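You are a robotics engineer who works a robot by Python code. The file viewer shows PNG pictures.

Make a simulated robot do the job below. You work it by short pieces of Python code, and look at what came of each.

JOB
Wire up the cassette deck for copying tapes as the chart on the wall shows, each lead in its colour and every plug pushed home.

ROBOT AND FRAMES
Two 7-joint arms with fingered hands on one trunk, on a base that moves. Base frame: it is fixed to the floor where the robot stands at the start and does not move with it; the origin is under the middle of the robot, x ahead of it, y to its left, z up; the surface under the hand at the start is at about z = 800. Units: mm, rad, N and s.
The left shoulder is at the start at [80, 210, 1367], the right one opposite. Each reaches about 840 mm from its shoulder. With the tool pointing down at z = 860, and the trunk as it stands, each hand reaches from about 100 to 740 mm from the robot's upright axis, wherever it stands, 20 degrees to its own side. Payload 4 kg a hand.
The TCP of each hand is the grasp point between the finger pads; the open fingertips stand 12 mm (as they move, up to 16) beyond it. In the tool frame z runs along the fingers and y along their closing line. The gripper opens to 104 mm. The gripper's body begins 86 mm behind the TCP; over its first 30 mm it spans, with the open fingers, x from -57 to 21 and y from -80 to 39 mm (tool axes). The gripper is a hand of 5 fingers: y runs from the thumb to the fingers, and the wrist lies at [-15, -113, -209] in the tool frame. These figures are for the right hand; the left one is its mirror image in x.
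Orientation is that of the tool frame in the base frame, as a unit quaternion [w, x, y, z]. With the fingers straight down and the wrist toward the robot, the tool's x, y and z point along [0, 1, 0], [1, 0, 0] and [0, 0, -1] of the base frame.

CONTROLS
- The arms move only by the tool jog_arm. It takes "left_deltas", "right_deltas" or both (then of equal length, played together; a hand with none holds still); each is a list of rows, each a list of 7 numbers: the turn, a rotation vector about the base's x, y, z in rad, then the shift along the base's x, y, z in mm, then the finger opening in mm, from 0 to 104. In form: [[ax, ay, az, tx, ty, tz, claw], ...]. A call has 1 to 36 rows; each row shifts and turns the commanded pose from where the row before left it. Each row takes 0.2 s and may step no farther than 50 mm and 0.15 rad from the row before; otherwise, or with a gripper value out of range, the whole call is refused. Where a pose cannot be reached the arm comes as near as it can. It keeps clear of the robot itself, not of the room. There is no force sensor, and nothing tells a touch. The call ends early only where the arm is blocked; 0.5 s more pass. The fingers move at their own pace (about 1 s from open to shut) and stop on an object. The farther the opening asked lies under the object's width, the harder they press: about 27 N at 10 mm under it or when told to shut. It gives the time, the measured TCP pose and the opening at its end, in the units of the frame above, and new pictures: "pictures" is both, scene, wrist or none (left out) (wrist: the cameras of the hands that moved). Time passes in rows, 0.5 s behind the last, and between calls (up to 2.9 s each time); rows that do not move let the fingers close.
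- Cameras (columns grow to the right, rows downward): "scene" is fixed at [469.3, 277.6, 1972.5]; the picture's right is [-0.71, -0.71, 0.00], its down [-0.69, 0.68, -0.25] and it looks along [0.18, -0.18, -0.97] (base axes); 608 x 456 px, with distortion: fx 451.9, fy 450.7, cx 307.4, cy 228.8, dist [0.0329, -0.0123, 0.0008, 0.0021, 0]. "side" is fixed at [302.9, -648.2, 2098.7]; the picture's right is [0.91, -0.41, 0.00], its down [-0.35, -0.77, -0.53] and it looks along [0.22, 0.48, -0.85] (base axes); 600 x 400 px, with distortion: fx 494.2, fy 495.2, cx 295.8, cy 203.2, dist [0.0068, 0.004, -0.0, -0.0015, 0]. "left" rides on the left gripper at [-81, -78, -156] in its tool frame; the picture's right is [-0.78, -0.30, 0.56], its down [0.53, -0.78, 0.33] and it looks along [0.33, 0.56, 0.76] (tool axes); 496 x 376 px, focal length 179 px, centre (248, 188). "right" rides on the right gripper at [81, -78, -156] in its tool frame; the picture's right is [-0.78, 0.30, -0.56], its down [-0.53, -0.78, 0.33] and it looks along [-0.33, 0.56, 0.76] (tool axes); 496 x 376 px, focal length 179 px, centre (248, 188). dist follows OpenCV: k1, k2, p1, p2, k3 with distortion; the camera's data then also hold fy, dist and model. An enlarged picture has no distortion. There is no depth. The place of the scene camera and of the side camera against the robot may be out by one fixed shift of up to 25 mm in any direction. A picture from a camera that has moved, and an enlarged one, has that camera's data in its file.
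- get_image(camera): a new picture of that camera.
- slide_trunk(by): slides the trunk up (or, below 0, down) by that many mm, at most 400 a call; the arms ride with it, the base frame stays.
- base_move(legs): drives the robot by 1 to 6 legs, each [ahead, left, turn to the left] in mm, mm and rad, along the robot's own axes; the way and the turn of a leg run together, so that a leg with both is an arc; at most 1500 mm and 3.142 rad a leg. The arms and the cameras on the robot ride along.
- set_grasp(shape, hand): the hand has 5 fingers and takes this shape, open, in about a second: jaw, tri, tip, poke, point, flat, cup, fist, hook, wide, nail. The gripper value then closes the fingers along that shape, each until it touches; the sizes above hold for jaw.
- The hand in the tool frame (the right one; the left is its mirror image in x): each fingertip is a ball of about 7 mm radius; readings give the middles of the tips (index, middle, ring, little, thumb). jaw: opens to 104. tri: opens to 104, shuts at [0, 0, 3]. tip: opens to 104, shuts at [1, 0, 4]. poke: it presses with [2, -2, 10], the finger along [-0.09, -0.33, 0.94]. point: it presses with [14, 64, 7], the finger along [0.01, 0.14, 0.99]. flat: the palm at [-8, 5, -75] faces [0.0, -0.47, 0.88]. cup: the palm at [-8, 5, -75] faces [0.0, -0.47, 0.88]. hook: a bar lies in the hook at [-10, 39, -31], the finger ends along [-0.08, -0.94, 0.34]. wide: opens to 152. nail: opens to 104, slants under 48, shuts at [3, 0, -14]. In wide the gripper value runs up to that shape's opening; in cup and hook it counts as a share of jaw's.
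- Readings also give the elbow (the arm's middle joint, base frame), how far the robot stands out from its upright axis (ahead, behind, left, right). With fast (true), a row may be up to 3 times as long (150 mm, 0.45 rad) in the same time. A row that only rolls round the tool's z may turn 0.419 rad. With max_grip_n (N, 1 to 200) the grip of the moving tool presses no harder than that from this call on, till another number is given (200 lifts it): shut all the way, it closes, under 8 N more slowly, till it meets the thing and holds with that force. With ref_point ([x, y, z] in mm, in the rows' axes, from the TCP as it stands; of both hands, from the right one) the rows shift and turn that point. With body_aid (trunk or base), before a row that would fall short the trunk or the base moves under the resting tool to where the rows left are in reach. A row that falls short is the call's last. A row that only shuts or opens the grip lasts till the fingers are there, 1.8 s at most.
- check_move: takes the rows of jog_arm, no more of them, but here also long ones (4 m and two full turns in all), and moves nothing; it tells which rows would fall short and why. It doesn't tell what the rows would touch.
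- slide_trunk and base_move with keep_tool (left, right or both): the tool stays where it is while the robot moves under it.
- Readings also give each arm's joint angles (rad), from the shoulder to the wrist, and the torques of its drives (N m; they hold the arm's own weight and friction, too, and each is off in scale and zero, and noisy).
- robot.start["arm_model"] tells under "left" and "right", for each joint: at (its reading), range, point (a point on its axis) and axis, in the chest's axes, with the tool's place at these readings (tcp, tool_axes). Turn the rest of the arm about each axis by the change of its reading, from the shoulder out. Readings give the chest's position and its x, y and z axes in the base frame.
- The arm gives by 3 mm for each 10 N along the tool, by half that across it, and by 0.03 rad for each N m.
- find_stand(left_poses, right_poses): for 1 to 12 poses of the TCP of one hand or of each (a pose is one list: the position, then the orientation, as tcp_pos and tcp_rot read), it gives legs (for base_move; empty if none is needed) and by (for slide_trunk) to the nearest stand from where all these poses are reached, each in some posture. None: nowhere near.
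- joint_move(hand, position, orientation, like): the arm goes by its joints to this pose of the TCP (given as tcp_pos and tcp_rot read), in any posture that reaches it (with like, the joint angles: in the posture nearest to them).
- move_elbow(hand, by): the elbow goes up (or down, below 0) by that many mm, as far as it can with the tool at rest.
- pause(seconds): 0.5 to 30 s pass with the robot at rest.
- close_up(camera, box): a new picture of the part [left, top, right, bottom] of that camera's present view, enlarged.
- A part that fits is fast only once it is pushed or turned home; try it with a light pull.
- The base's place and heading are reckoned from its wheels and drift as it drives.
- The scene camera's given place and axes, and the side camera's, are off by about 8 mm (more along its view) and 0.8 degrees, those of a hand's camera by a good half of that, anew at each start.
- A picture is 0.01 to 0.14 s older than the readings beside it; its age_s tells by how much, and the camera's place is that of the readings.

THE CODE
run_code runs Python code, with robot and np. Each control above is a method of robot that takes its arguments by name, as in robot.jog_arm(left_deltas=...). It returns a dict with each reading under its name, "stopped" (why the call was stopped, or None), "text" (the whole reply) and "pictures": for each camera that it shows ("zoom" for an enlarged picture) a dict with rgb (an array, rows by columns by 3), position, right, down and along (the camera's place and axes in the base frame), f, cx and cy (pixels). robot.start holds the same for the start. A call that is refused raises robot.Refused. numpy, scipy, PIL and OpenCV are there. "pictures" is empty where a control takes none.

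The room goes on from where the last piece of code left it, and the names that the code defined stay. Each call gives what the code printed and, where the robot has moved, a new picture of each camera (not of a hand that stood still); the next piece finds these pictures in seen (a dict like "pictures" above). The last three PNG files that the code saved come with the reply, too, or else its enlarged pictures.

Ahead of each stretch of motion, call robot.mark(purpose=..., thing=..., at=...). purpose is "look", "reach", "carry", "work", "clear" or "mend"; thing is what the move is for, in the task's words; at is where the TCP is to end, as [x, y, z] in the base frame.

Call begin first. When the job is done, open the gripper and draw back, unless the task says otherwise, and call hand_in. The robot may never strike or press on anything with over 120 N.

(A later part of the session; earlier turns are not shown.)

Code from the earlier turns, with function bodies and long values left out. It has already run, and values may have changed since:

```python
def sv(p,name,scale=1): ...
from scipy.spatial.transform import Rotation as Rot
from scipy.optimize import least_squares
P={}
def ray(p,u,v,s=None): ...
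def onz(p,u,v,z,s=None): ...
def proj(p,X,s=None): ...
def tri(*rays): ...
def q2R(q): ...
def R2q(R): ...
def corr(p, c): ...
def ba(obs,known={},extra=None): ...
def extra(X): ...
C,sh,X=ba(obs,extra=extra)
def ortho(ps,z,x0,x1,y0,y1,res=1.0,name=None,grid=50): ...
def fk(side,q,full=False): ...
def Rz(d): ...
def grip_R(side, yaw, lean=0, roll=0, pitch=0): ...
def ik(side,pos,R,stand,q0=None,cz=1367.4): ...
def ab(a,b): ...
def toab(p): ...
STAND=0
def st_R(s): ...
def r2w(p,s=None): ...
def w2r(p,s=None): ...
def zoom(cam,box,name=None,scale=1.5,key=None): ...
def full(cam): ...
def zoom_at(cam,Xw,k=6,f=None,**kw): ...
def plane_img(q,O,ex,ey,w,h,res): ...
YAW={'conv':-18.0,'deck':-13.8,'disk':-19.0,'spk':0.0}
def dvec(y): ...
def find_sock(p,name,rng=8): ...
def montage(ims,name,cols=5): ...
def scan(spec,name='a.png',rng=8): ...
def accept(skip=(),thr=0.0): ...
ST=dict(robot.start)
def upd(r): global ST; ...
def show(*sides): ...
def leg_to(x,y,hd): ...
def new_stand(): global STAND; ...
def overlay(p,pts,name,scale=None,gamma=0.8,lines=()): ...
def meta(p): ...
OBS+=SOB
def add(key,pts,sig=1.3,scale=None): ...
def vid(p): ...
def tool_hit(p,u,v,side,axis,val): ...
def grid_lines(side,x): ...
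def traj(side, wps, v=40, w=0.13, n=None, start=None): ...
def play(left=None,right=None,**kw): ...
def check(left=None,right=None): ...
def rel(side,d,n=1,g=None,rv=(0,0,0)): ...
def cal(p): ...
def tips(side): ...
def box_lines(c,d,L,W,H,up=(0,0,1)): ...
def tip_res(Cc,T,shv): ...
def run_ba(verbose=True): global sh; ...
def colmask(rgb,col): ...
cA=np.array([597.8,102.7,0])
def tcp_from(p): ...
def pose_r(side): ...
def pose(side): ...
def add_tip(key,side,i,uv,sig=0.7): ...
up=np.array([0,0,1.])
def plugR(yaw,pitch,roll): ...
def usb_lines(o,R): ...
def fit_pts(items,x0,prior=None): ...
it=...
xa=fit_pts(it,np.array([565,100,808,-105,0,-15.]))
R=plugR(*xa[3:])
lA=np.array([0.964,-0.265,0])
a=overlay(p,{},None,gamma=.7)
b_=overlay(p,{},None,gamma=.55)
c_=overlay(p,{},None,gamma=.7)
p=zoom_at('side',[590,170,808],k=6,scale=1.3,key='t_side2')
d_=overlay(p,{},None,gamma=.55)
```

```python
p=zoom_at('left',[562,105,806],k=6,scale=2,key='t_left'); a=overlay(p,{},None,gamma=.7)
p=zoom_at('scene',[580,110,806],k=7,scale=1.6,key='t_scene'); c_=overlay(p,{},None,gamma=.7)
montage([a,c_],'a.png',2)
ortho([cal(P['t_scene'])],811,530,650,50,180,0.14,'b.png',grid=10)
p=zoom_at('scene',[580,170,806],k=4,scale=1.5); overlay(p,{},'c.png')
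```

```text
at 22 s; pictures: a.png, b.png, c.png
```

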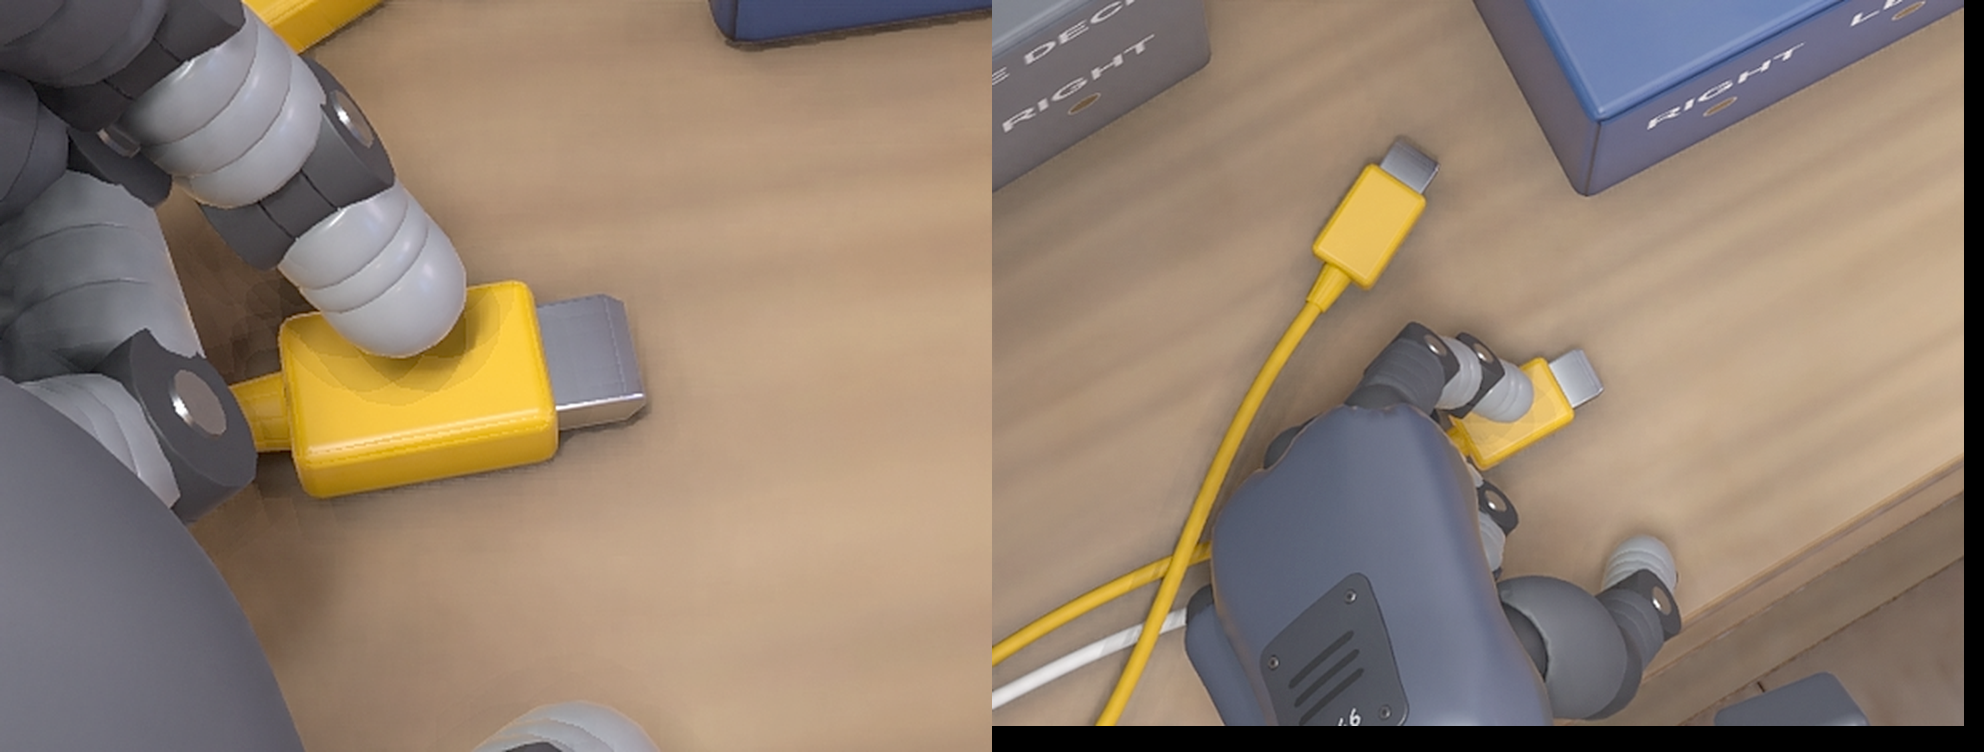

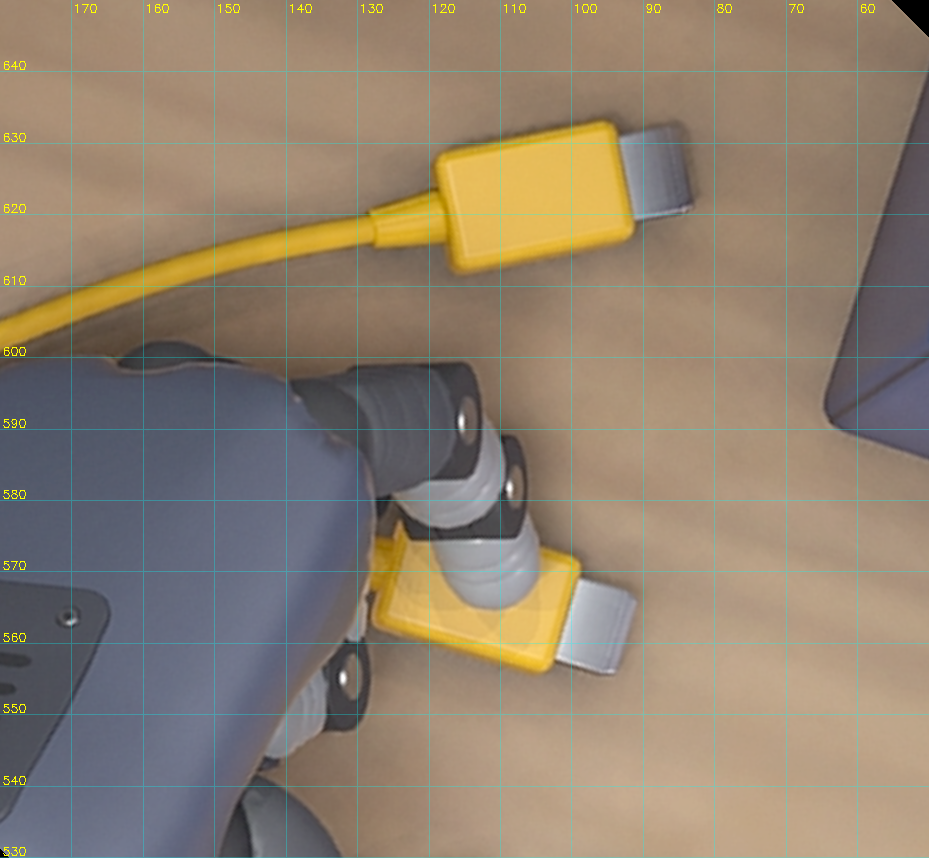

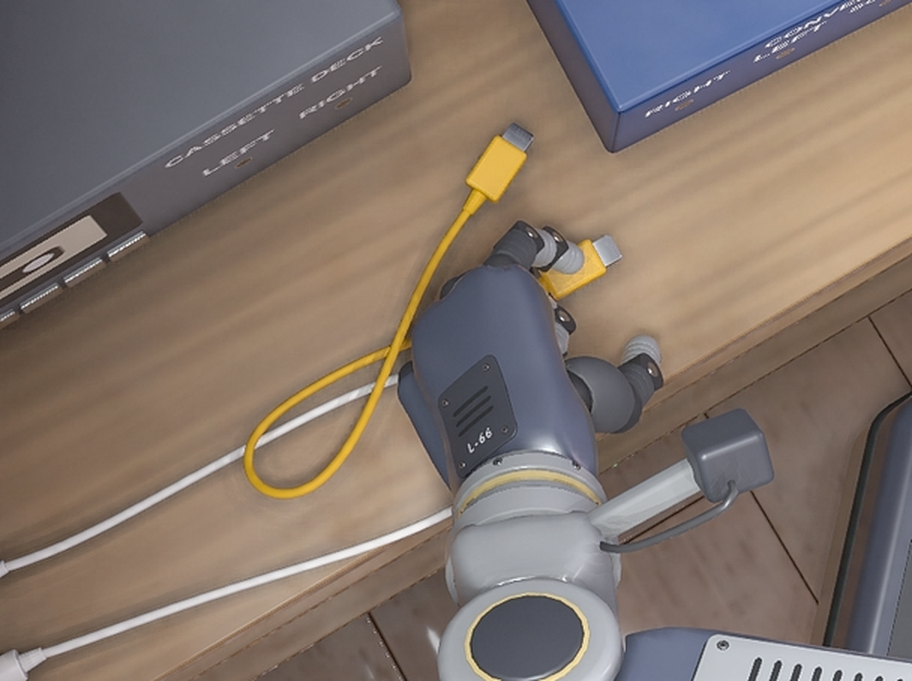

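```python
CMD={}
def meas(side):
    t,R=pose_r(side); return (t+np.array(ST[side+'_tcp_pos']))/2,Rot.from_matrix([R,q2R(ST[side+'_tcp_rot'])]).mean().as_matrix()
def cmd_reset(side): CMD[side]=list(meas(side))
def cmd(side): return r2w(CMD[side][0]),st_R(STAND)@CMD[side][1]
cmd_reset('left');cmd_reset('right'); CMD['left'][0][2]=824.8
_traj=traj
def traj(side,wps,**kw):
    kw.setdefault('start',cmd(side)); return _traj(side,wps,**kw)
def after(side,rows):
    t,R=CMD[side][0].copy(),CMD[side][1].copy()
    for r in rows: t=t+r[3:6]; R=Rot.from_rotvec(r[:3]).as_matrix()@R
    return t,R
def after_w(side,rows):
    t,R=after(side,rows); return r2w(t),st_R(STAND)@R
_play=play
def play(left=None,right=None,blend=0.3,**kw):
    r=_play(left,right,**kw)
    for s,rows in(('left',left),('right',right)):
        if not rows: continue
        t,R=after(s,rows); m,M=meas(s); e=m-t; er=Rot.from_matrix(M@R.T).as_rotvec()
        print(s,'at',r2w(m),'err',e,(er*1000).round(),'w',ST[s+'_gripper_width'],'q',np.array(ST[s+'_joint angles']))
        b=1 if r.get('stopped') else blend
        CMD[s]=[t+b*e,Rot.from_rotvec(b*er).as_matrix()@R]
    return r
yawA=-104; dA=dvec(yawA); lA=np.array([-dA[1],dA[0],0]); Ry=grip_R('left',yawA,32)
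g=np.array([563.3,100.7,0])-18.2*dA+0.6*lA
robot.mark(purpose='reach',thing='yellow lead',at=[g[0],g[1],811.5])
r1=traj('left',[(g+[0,0,826],Ry,34)],v=12); r2=traj('left',[(g+[0,0,811.5],Ry,34)],v=7,start=after_w('left',r1))
play(left=r1+r2,blend=0); print(ST['left_fingertips'])
p=zoom_at('left',[566,110,806],k=6,scale=1.6,key='t_left'); a=overlay(p,{},None,gamma=.7)
p=zoom_at('side',[566,110,806],k=9,scale=1.5,key='t_side'); b_=overlay(p,{},None,gamma=.55)
montage([a,b_],'a.png',2)
```

```text
left at [568.94 118.86 812.87] err [0.66 0.64 1.37] [ 1. -0.  5.] w 33.0 q [ 0.39  0.01  0.52  1.22  0.87 -1.29 -0.99]
[[0.8, 24.9, 4.7], [8.8, -3.3, -47.1], [25.2, -6.8, -56.2], [36.9, -7.9, -62.1], [-0.1, -25.2, 3.1]]
at 24 s; pictures: scene, left, side, a.png
```

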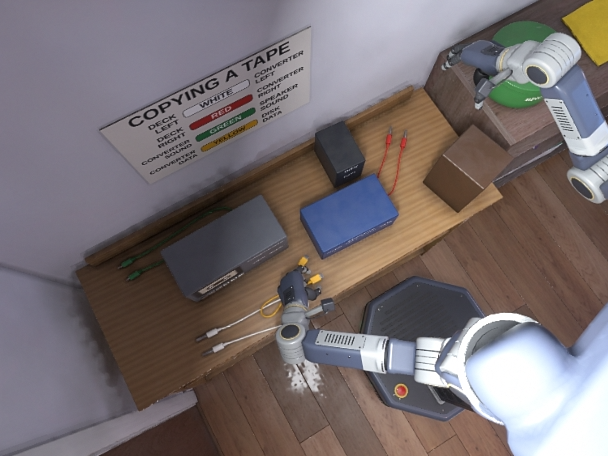

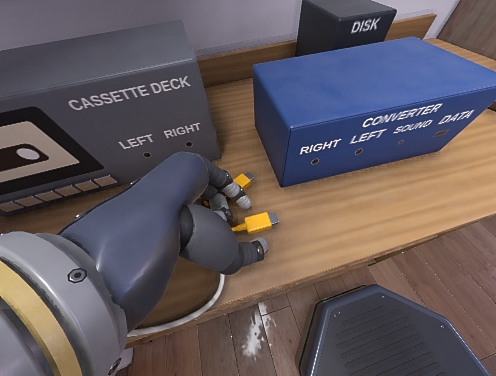

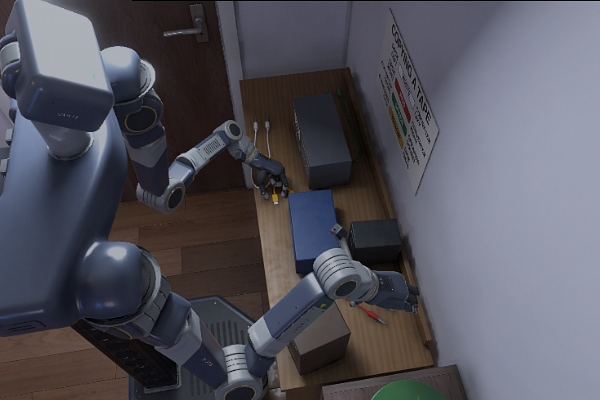

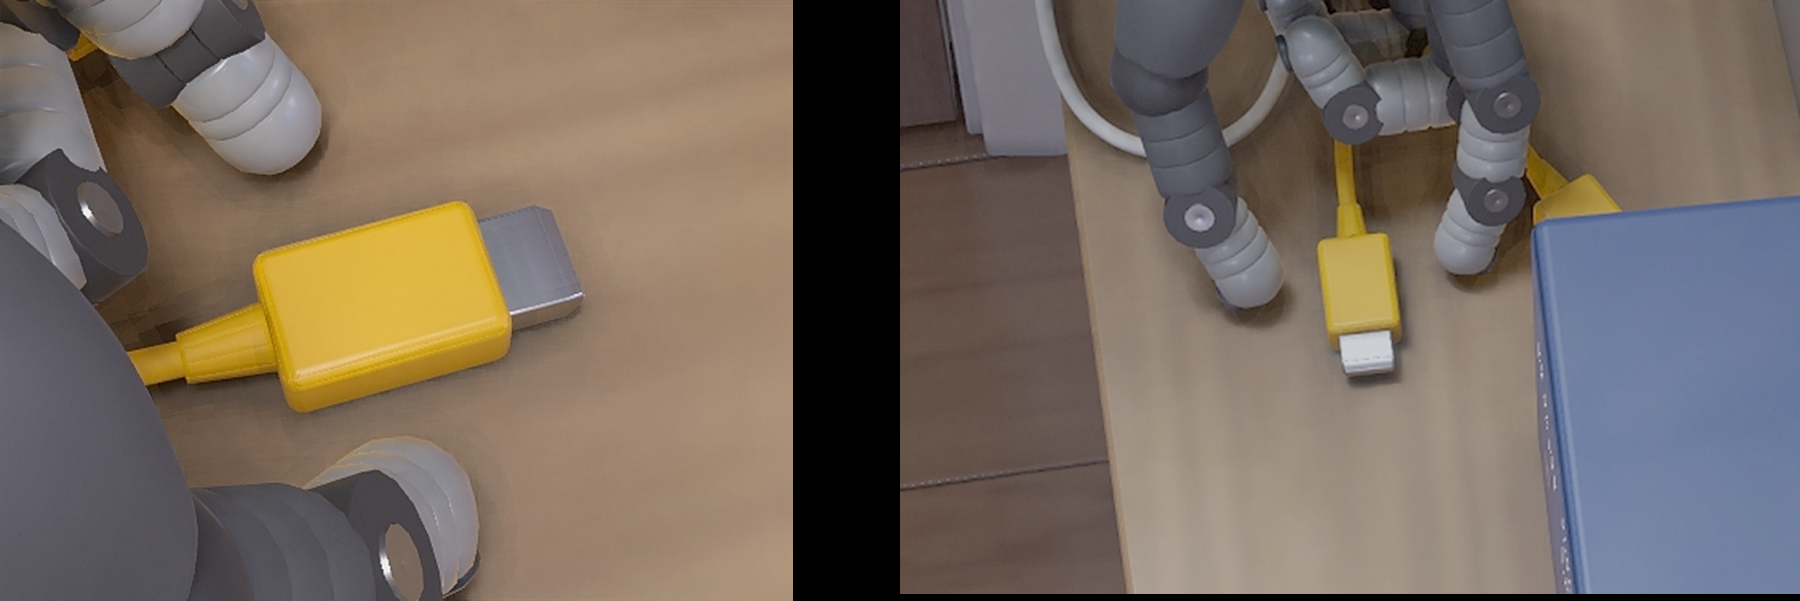

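```python
robot.mark(purpose='reach',thing='yellow lead',at=[568,117,810.5])
play(left=rel('left',-1*up+1.0*dA,1)+rel('left',[0,0,0],1,g=0),blend=0); print(ST['left_fingertips'])
p=zoom_at('left',[566,110,806],k=6,scale=1.6,key='t_left'); a=overlay(p,{},None,gamma=.7)
p=zoom_at('side',[566,110,806],k=9,scale=1.5,key='t_side'); b_=overlay(p,{},None,gamma=.55)
robot.mark(purpose='carry',thing='yellow lead',at=[560,100,840])
play(left=rel('left',8*up,1)+rel('left',10*up+5*dA,2)); print(ST['left_fingertips'])
t=pose('left')[0]
p=zoom_at('left',t+10*dA,k=6,scale=1.6,key='t_left2'); c_=overlay(p,{},None,gamma=.7)
p=zoom_at('side',t+10*dA,k=9,scale=1.5,key='t_side2'); d_=overlay(p,{},None,gamma=.55)
montage([a,b_,c_,d_],'a.png',2)
```

```text
left at [568.13 117.36 812.64] err [0.09 0.12 2.14] [0. 4. 4.] w 13.1 q [ 0.38  0.01  0.52  1.22  0.87 -1.29 -0.99]
[[0.0, 13.5, 4.0], [8.8, -3.3, -47.1], [25.2, -6.8, -56.2], [36.9, -7.9, -62.1], [-0.7, -15.0, 3.1]]
left at [567.14 113.05 828.83] err [0.31 0.65 0.33] [-0.  2.  5.] w 12.2 q [ 0.37 -0.03  0.5   1.3   0.88 -1.3  -0.93]
[[-0.6, 13.5, 4.7], [8.9, -2.8, -55.0], [24.8, -7.2, -62.0], [36.5, -6.9, -67.8], [-1.3, -13.1, 3.2]]
at 27 s; pictures: scene, left, side, a.png
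```

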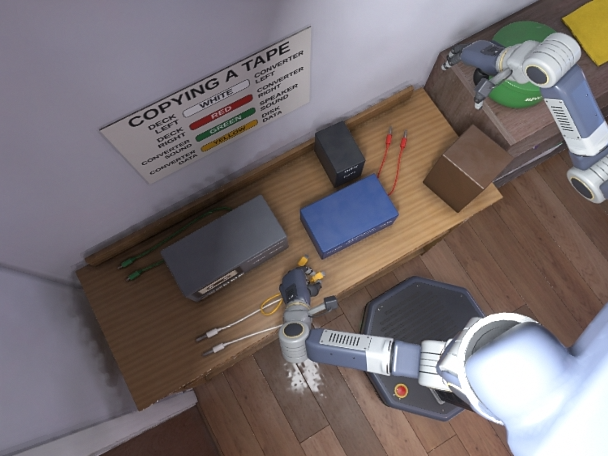

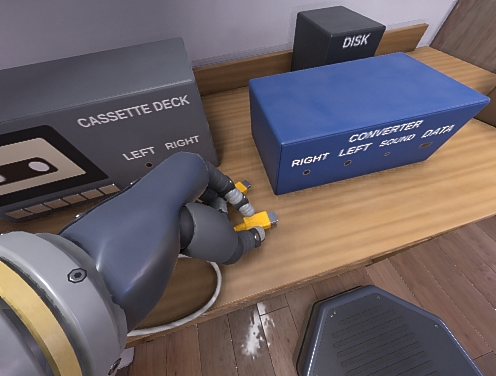

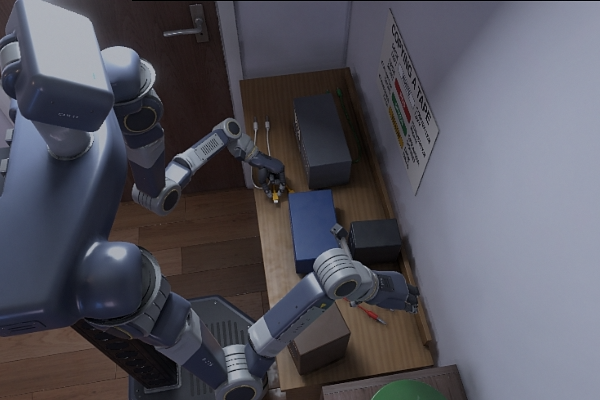

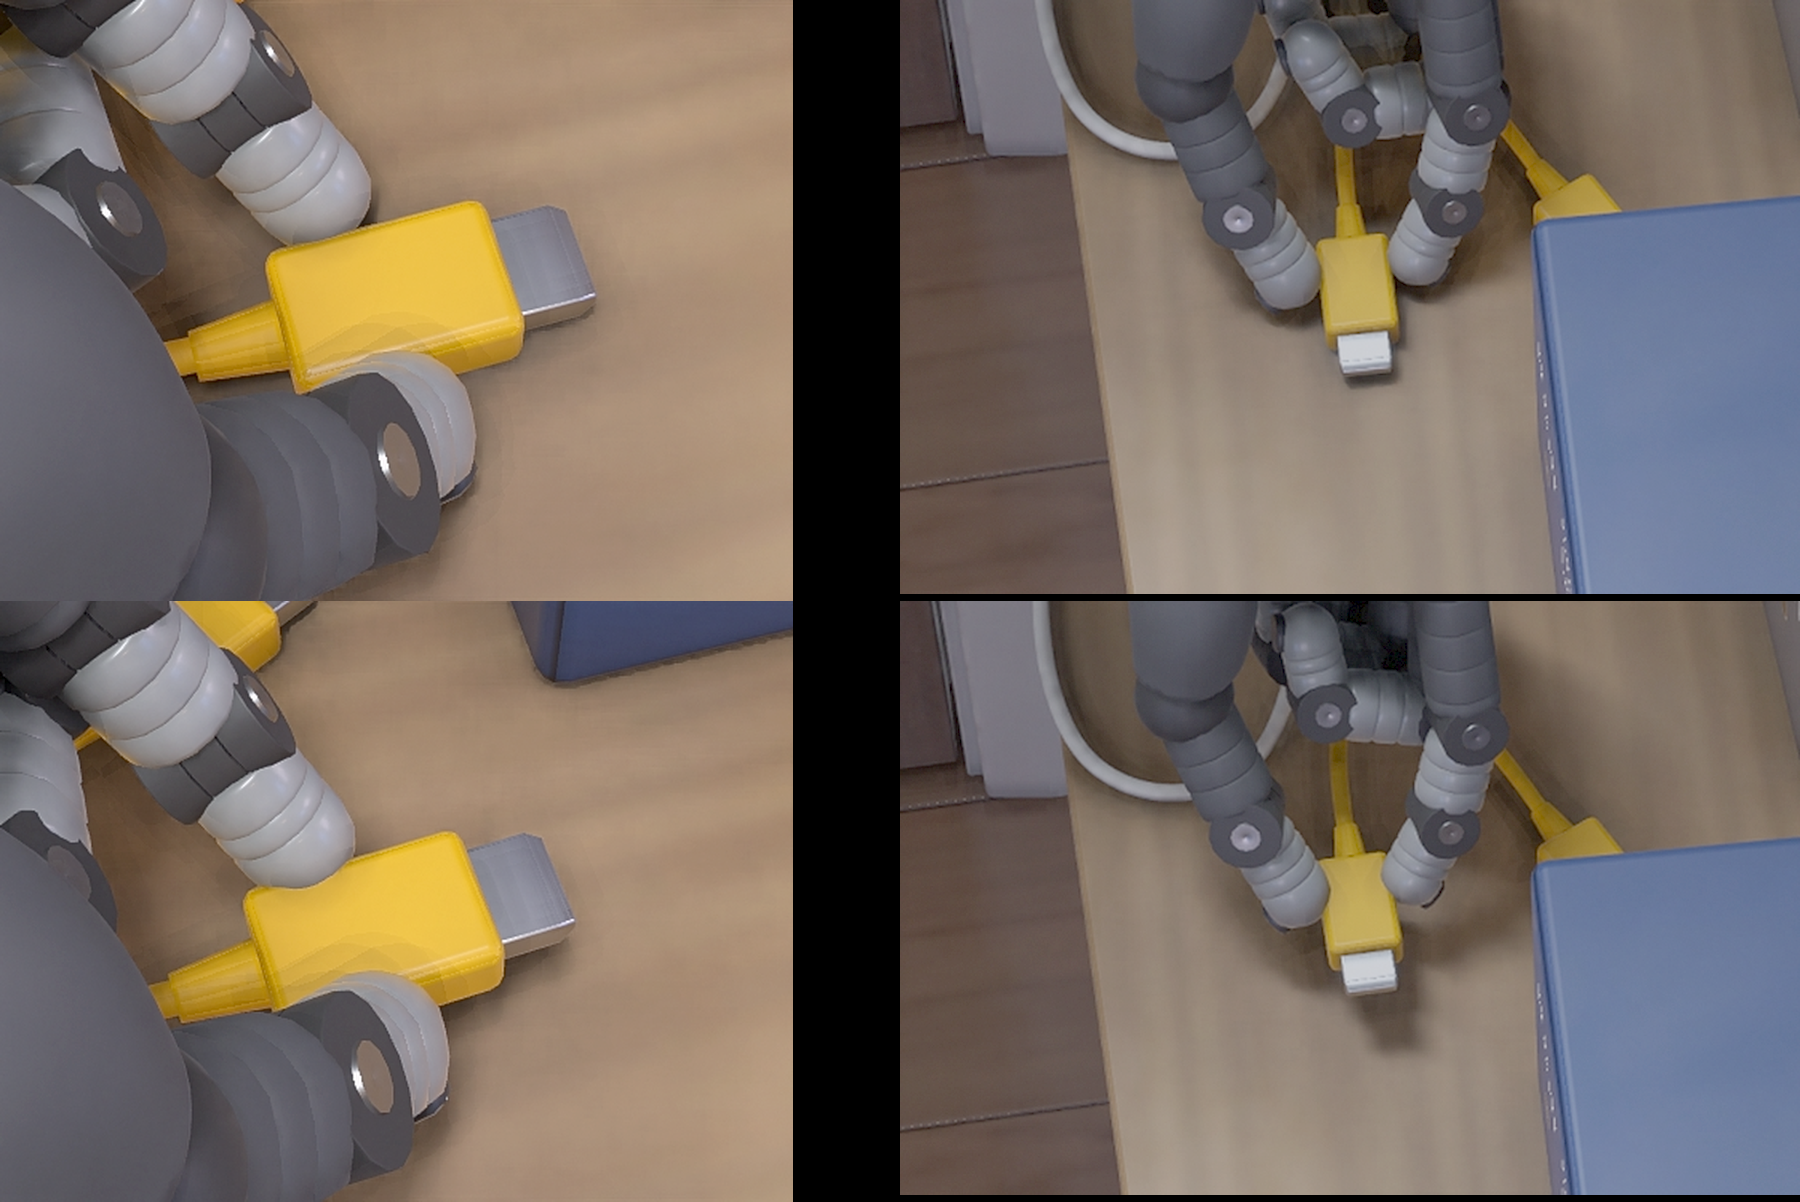

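```python
def usb_lines(o,R):
    L=box_lines(o+R@[-13,0,0],R[:,0],26,16.5,9.5,R[:,2])+box_lines(o+R@[4.25,0,0],R[:,0],8.5,12,4.5,R[:,2])+[[o+R@[-26,0,0],o+R@[-36,0,0]]]
    return [(l,(0,255,0)) for l in L]
p=zoom_at('scene',t+10*dA,k=10,scale=1.5,key='t_scene2')
it=[('t_left2',[0,-6,2.25],(503,942-601)),('t_left2',[0,6,2.25],(469,851-601)),('t_left2',[6.5,6,2.25],(526,834-601)),('t_left2',[6.5,-6,2.25],(560,921-601)),('t_left2',[-36,0,0],(174,997-601)),
('t_side2',[0,-6,2.25],(1341-900,954-601)),('t_side2',[0,6,2.25],(1392-900,951-601)),('t_side2',[-36,0,0],(1345-900,829-601))]
xa=fit_pts(it,np.array([563,96,825,-104,0,0.]))
R=plugR(*xa[3:]); print('tips in plug frame',[R.T@(tips('left')[i]-xa[:3]) for i in(0,4)])
montage([overlay(P[k],{},None,lines=usb_lines(xa[:3],R)) for k in('t_left2','t_side2','t_scene2')],'a.png',2)
```

```text
fit [ 562.2    93.93  823.8  -105.38    0.8    -6.68] res [ 0.1 -0.3 -0.1 -0.  -0.4  0.1  0.   0.2  0.4 -0.1 -0.3  0.  -0.  -0.   0.1  0. ]
tips in plug frame [array([-17.25,  13.16,   3.58]), array([-16.66, -13.44,   2.12])]
at 27 s; pictures: a.png
```

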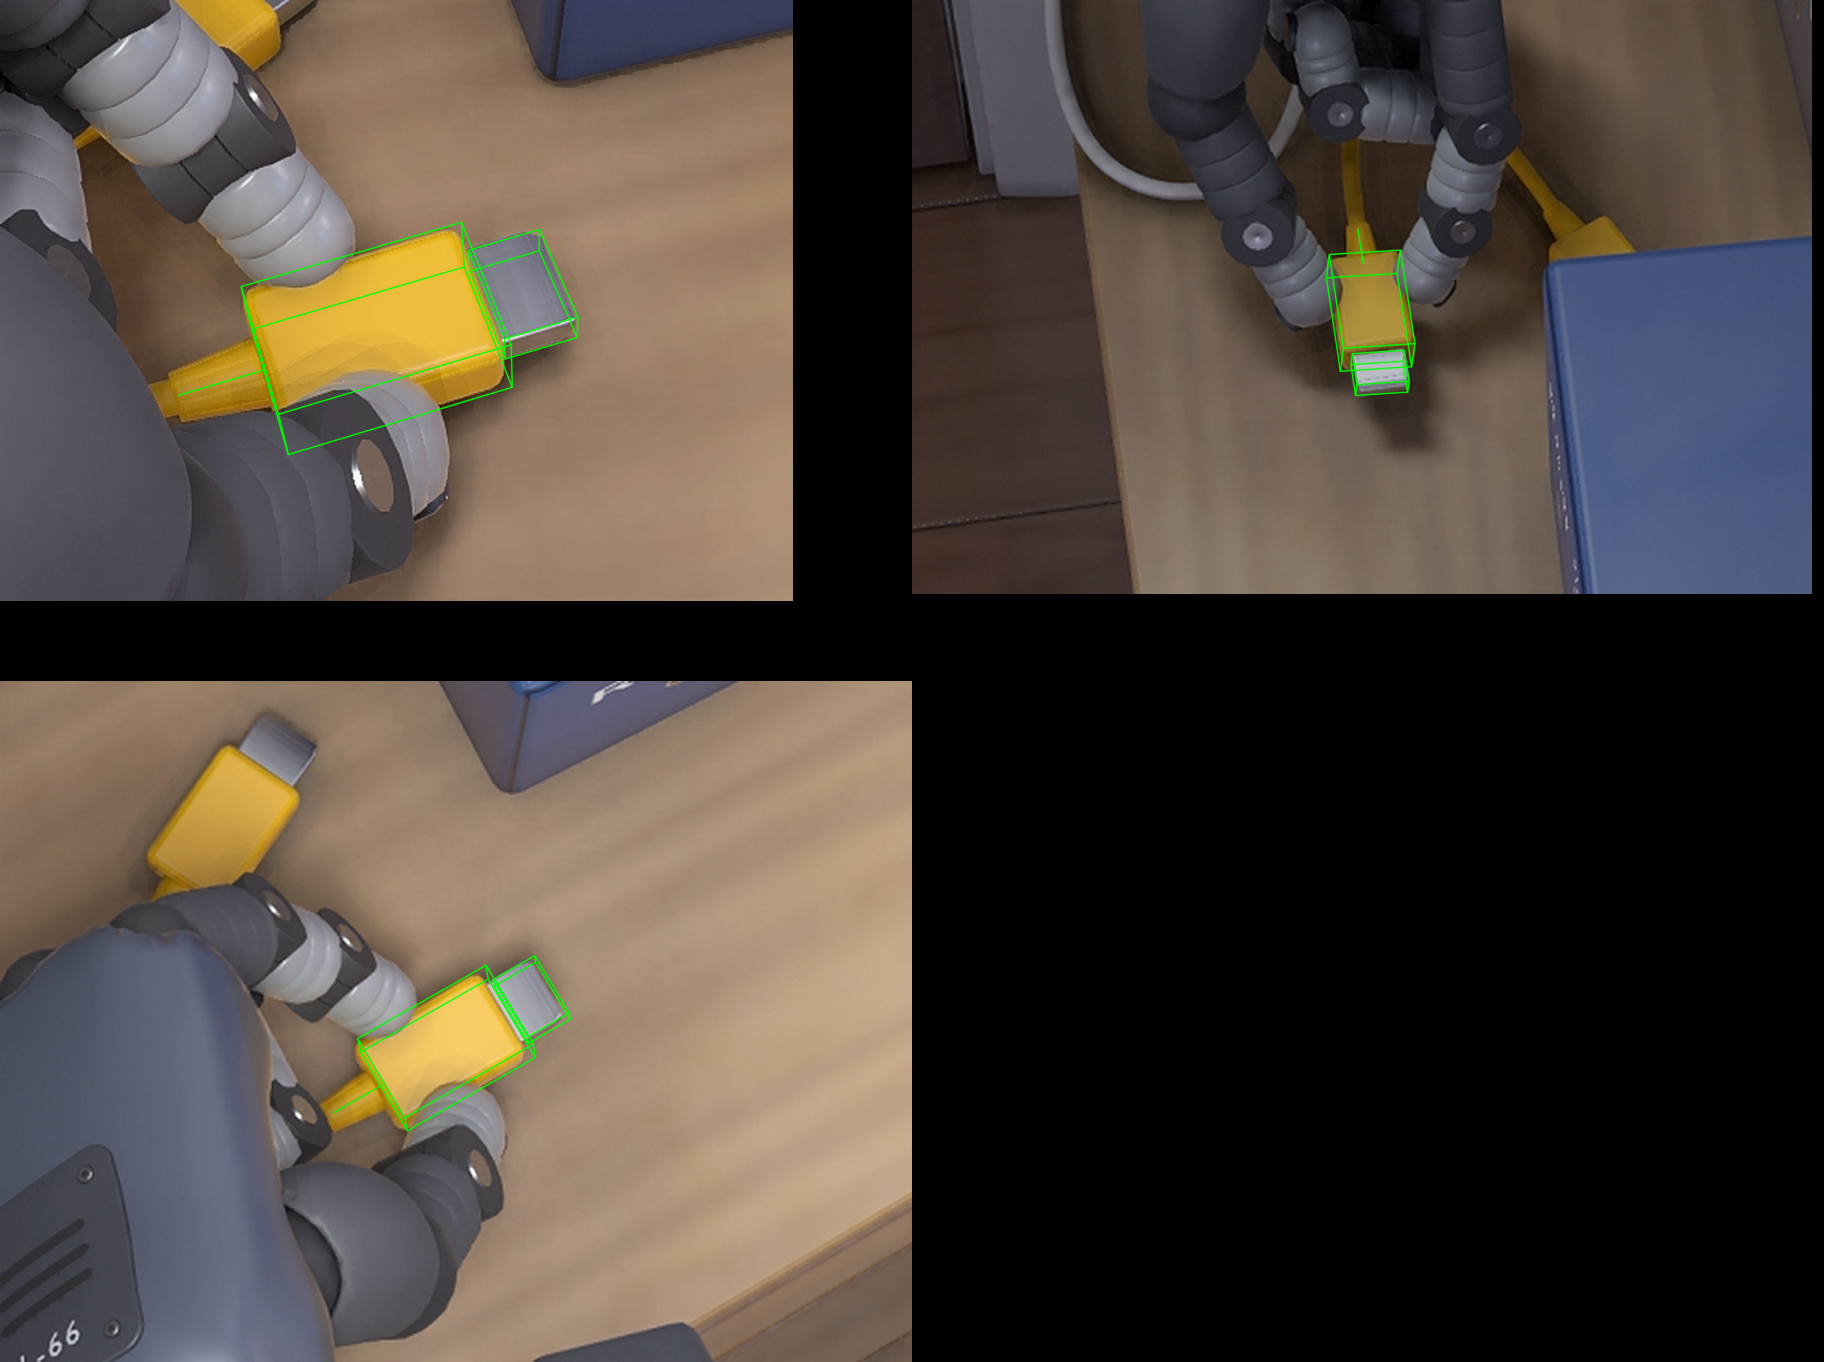

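```python
def set_inhand(side,x,R=None):
    t,Rt=pose(side); Rp=plugR(*x[3:]) if R is None else R
    INH[side]=(Rt.T@(x[:3]-t),Rt.T@Rp)
INH={}
xa2=xa.copy(); xa2[5]=-4; set_inhand('left',xa2); print(INH)
def conv_yaw():
    d=X['conv_R']-X['conv_D']; return np.degrees(np.arctan2(d[1],d[0]))-90
YAW['conv']=conv_yaw(); d=X['deck_L']-X['deck_R']; YAW['deck']=np.degrees(np.arctan2(d[1],d[0]))-90; print(YAW)
def tcp_for(side,sock,back,dz=0,dl=0,roll=0):
    y=YAW[sock.split('_')[0]]; n=dvec(y); o=X[sock]-back*n+[0,0,dz]+dl*np.array([-n[1],n[0],0]); Rp=plugR(y,0,roll)
    Rt=Rp@INH[side][1].T; return o-Rt@INH[side][0],Rt
tp,Rp=tcp_for('left','conv_D',8.5+25)
rows=traj('left',[([525,40,858],grip_R('left',-80,32),0),([472,-60,855],grip_R('left',-40,32),0),(tp,Rp,0)],v=28,w=0.11)
print(tp); check(left=rows)
```

```text
{'left': (array([-13.96,  -0.48,  15.17]), array([[-0.85,  0.01, -0.52],
       [-0.03,  1.  ,  0.07],
       [ 0.52,  0.07, -0.85]]))}
{'conv': np.float64(-17.914694821885334), 'deck': np.float64(-13.61876554152471), 'disk': -19.0, 'spk': 0.0}
[483.53 -96.23 845.58]
16 rows: every row is in reach
left fingertips at the last pose, as now bent (base frame): [[491.0, -87.0, 844.0], [447.0, -94.0, 889.0], [430.0, -93.0, 886.0], [417.0, -89.0, 885.0], [483.0, -113.0, 843.0]]
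at 27 s; pictures: scene, side
```

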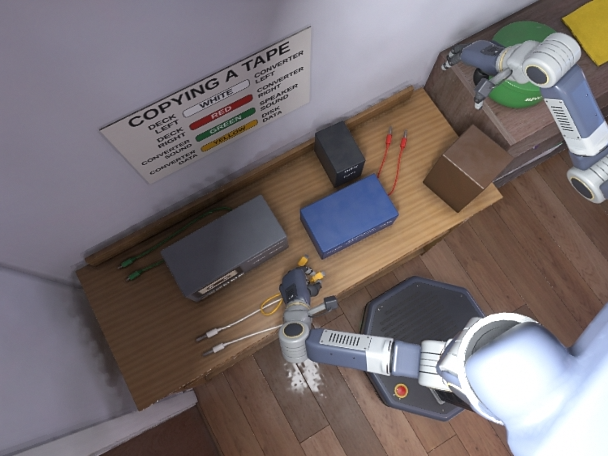

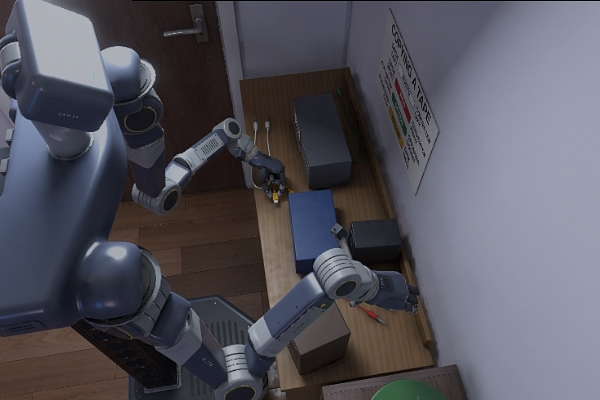

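```python
robot.mark(purpose='carry',thing='yellow lead to converter DATA',at=list(tp))
play(left=rows); print(ST['left_fingertips'],ST['left_elbow'])
scan({'left':['deck_L','deck_R','conv_R','conv_L','conv_S','conv_D'],'scene':['conv_R','conv_L','conv_S','conv_D']},'a.png',rng=6)
def plug_now(side):
    t,R=pose(side); return t+R@INH[side][0],R@INH[side][1]
def views(side,lines_fn,centre,camsk,name='b.png',pts={},cols=2):
    o,R=plug_now(side); ims=[]
    for cam,k,s in camsk:
        p=zoom_at(cam,centre,k=k,scale=s,key='v_'+cam)
        if p is not None: ims.append(overlay(p,pts,None,gamma=.55 if cam=='side' else .7,lines=lines_fn(o,R) if lines_fn else ()))
    print([i.shape for i in ims]); montage(ims,name,cols)
views('left',None,X['conv_D']-22*dvec(-18),[('left',5,1.8),('scene',9,1.45),('side',9,1.5),('right',3,1.5)])
```

```text
left at [484.44 -95.45 846.29] err [0.91 0.78 0.71] [2. 0. 4.] w 13.0 q [-1.12  0.05  0.01  1.26  2.39  1.77 -0.29]
[[-0.6, 13.5, 4.7], [8.5, -1.6, -58.9], [25.1, -3.8, -66.8], [37.5, -6.0, -70.4], [-1.3, -14.0, 3.1]] [271.6, 102.4, 1066.9]
0 left deck_L 0.28 [-6. -3.]
1 left deck_R 0.17 [-5.4  6. ]
2 left conv_R 0.17 [-4.1 -0.8]
3 left conv_L 0.16 [-1.6 -0.4]
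4 left conv_S 0.72 [-5.6 -4.8]
5 left conv_D 0.63 [-3.8 -4.2]
6 scene conv_R 0.65 [ 0.2 -1.2]
7 scene conv_L 0.59 [ 0.1 -0.8]
8 scene conv_S 0.41 [-0.2 -0. ]
9 scene conv_D 0.39 [-0.2 -5.9]
[(676, 892, 3), (658, 881, 3), (594, 900, 3)]
at 34 s; pictures: scene, left, side, a.png, b.png
```

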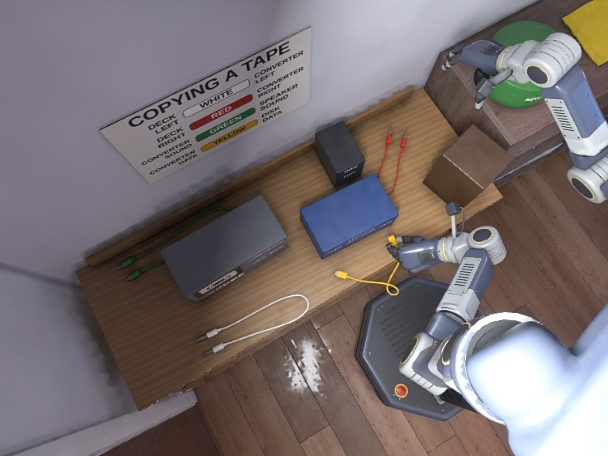

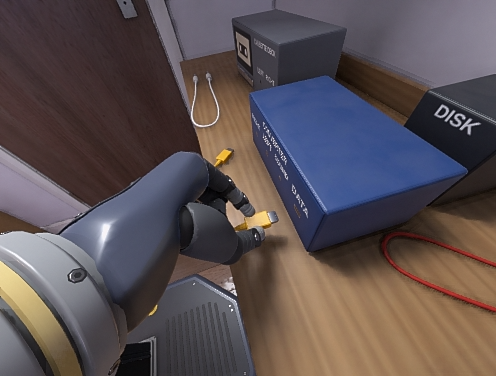

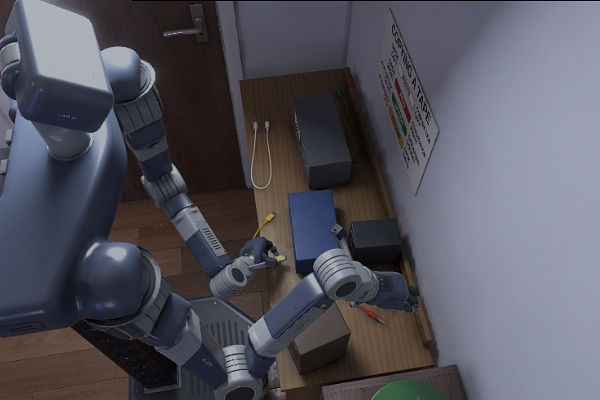

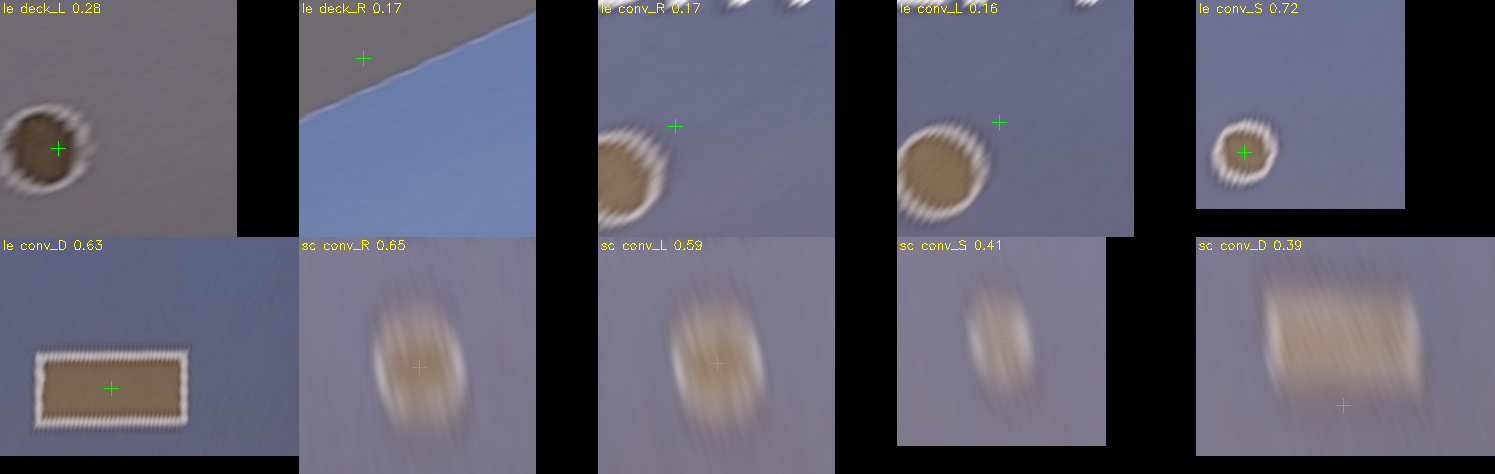

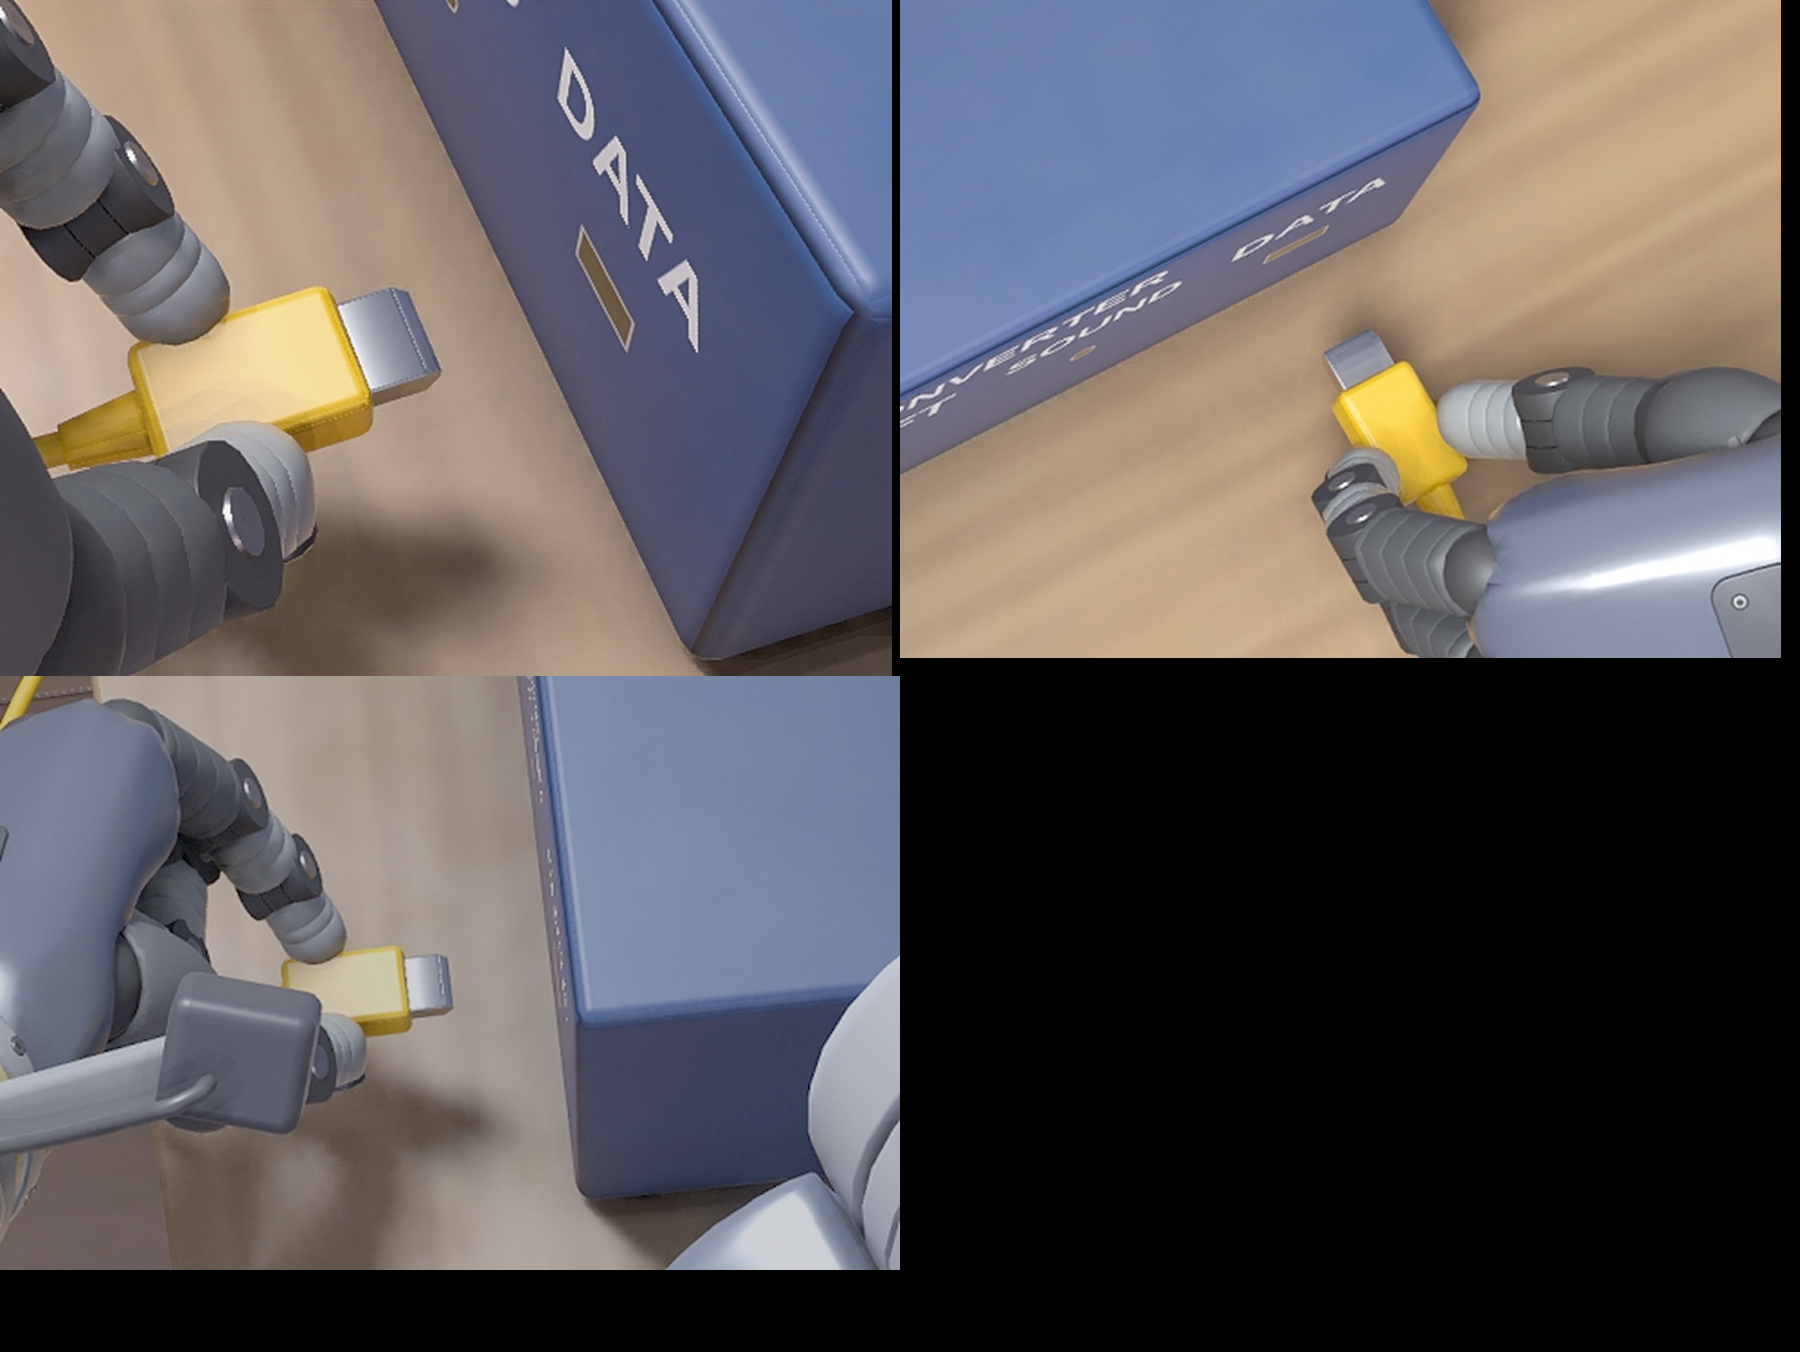

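```python
accept(skip=(0,1,2,3,4,5,9))
scan({'left':['deck_L','conv_R','conv_L','conv_S','conv_D']},'a.png',rng=12); accept(thr=0.55)
OBS.append(('conv_D',meta(P['v_scene']),np.array([1296.-900,245]),0.8))
run_ba()
def rel_sock(x,sock,tipx):
    y=YAW[sock.split('_')[0]]; R=plugR(*x[3:]); tipp=x[:3]+R[:,0]*tipx; e=Rz(-y)@(tipp-X[sock])
    print('tip vs socket (along,left,up)',e,'yaw err %.1f pitch %.1f roll %.1f'%(x[3]-y,x[4],x[5])); return e
it=[('v_left',[0,-6,2.25],(372,393)),('v_left',[0,6,2.25],(337,305)),('v_left',[6.5,6,2.25],(393,288)),('v_left',[6.5,-6,2.25],(428,375)),('v_left',[-36,0,0],(62,446)),
('v_scene',[6.5,6,2.25],(1325-900,356)),('v_scene',[6.5,-6,2.25],(1372-900,333)),('v_scene',[0,6,2.25],(1343-900,391)),('v_scene',[0,-6,2.25],(1394-900,364)),
('v_side',[0,6,2.25],(405,958-676)),('v_side',[0,-6,2.25],(410,1012-676)),('v_side',[6.5,6,2.25],(440,955-676)),('v_side',[6.5,-6,2.25],(444,1010-676))]
xa=fit_pts(it,np.array([502,-102,840,-18,0,0.])); rel_sock(xa,'conv_D',8.5)
montage([overlay(P[k],{'s':X['conv_D']},None,lines=usb_lines(xa[:3],plugR(*xa[3:]))) for k in('v_left','v_scene','v_side')],'b.png',2)
```

```text
0 left deck_L 0.78 [-7.5 -3. ]
1 left conv_R 0.67 [-10.1  -6. ]
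2 left conv_L 0.67 [-7.7 -5.3]
3 left conv_S 0.72 [-5.6 -4.8]
4 left conv_D 0.63 [-3.8 -4.2]
socket rms mm 0.05 view rms [0.83 0.43 0.32 0.48 0.9  0.75] tips [ 0.2 -1.4  0.4 -1.5 -1.7 -1.3  0.2 -0.7 -0.5 -0.9  0.3  1.  -1.8  2.  -0.2  1.7 -0.2 -0.2]
{'scene': array([ 0.1, -1.1, -7.1,  8.8,  6.8,  4.3]), 'side': array([-0.6,  3. , -1.2, -3.6, -2.4,  0.6]), 'left': array([-1.2, -0.8,  3.2, -1.9, -2.5,  4.6]), 'right': array([ 1.3, -0.6,  1.5, -2.2,  2.1, -2.2])} [ -9.12 -18.7   10.19] TS [-1.44  1.61  3.08]
{'deck_L': array([697. , 183.2, 840.8]), 'deck_R': array([685.1, 134.5, 840.8]), 'conv_R': array([579.6,  30.6, 840.6]), 'conv_L': array([564.2, -17.1, 840.6]), 'conv_S': array([548.7, -64.8, 840.6]), 'conv_D': array([ 533.3, -112.5,  840.6]), 'disk_D': array([ 693.7, -146.9,  841.1])}
table z 803.8618154508564 tips z 806.0138817788352
fit [ 504.29 -101.75  838.93  -17.65    0.16    5.61] res [ 0.2  0.3  0.3  0.1 -0.3  0.3 -0.2  0.5  0.4 -0.2  0.4  1.   0.9  0.6 -0.  -0.5 -0.3 -0.1  0.5 -0.3  0.7 -0.4 -0.4 -0.3  0.  -0.6]
tip vs socket (along,left,up) [-22.36   1.34  -1.64] yaw err 0.3 pitch 0.2 roll 5.6
at 34 s; pictures: b.png
```

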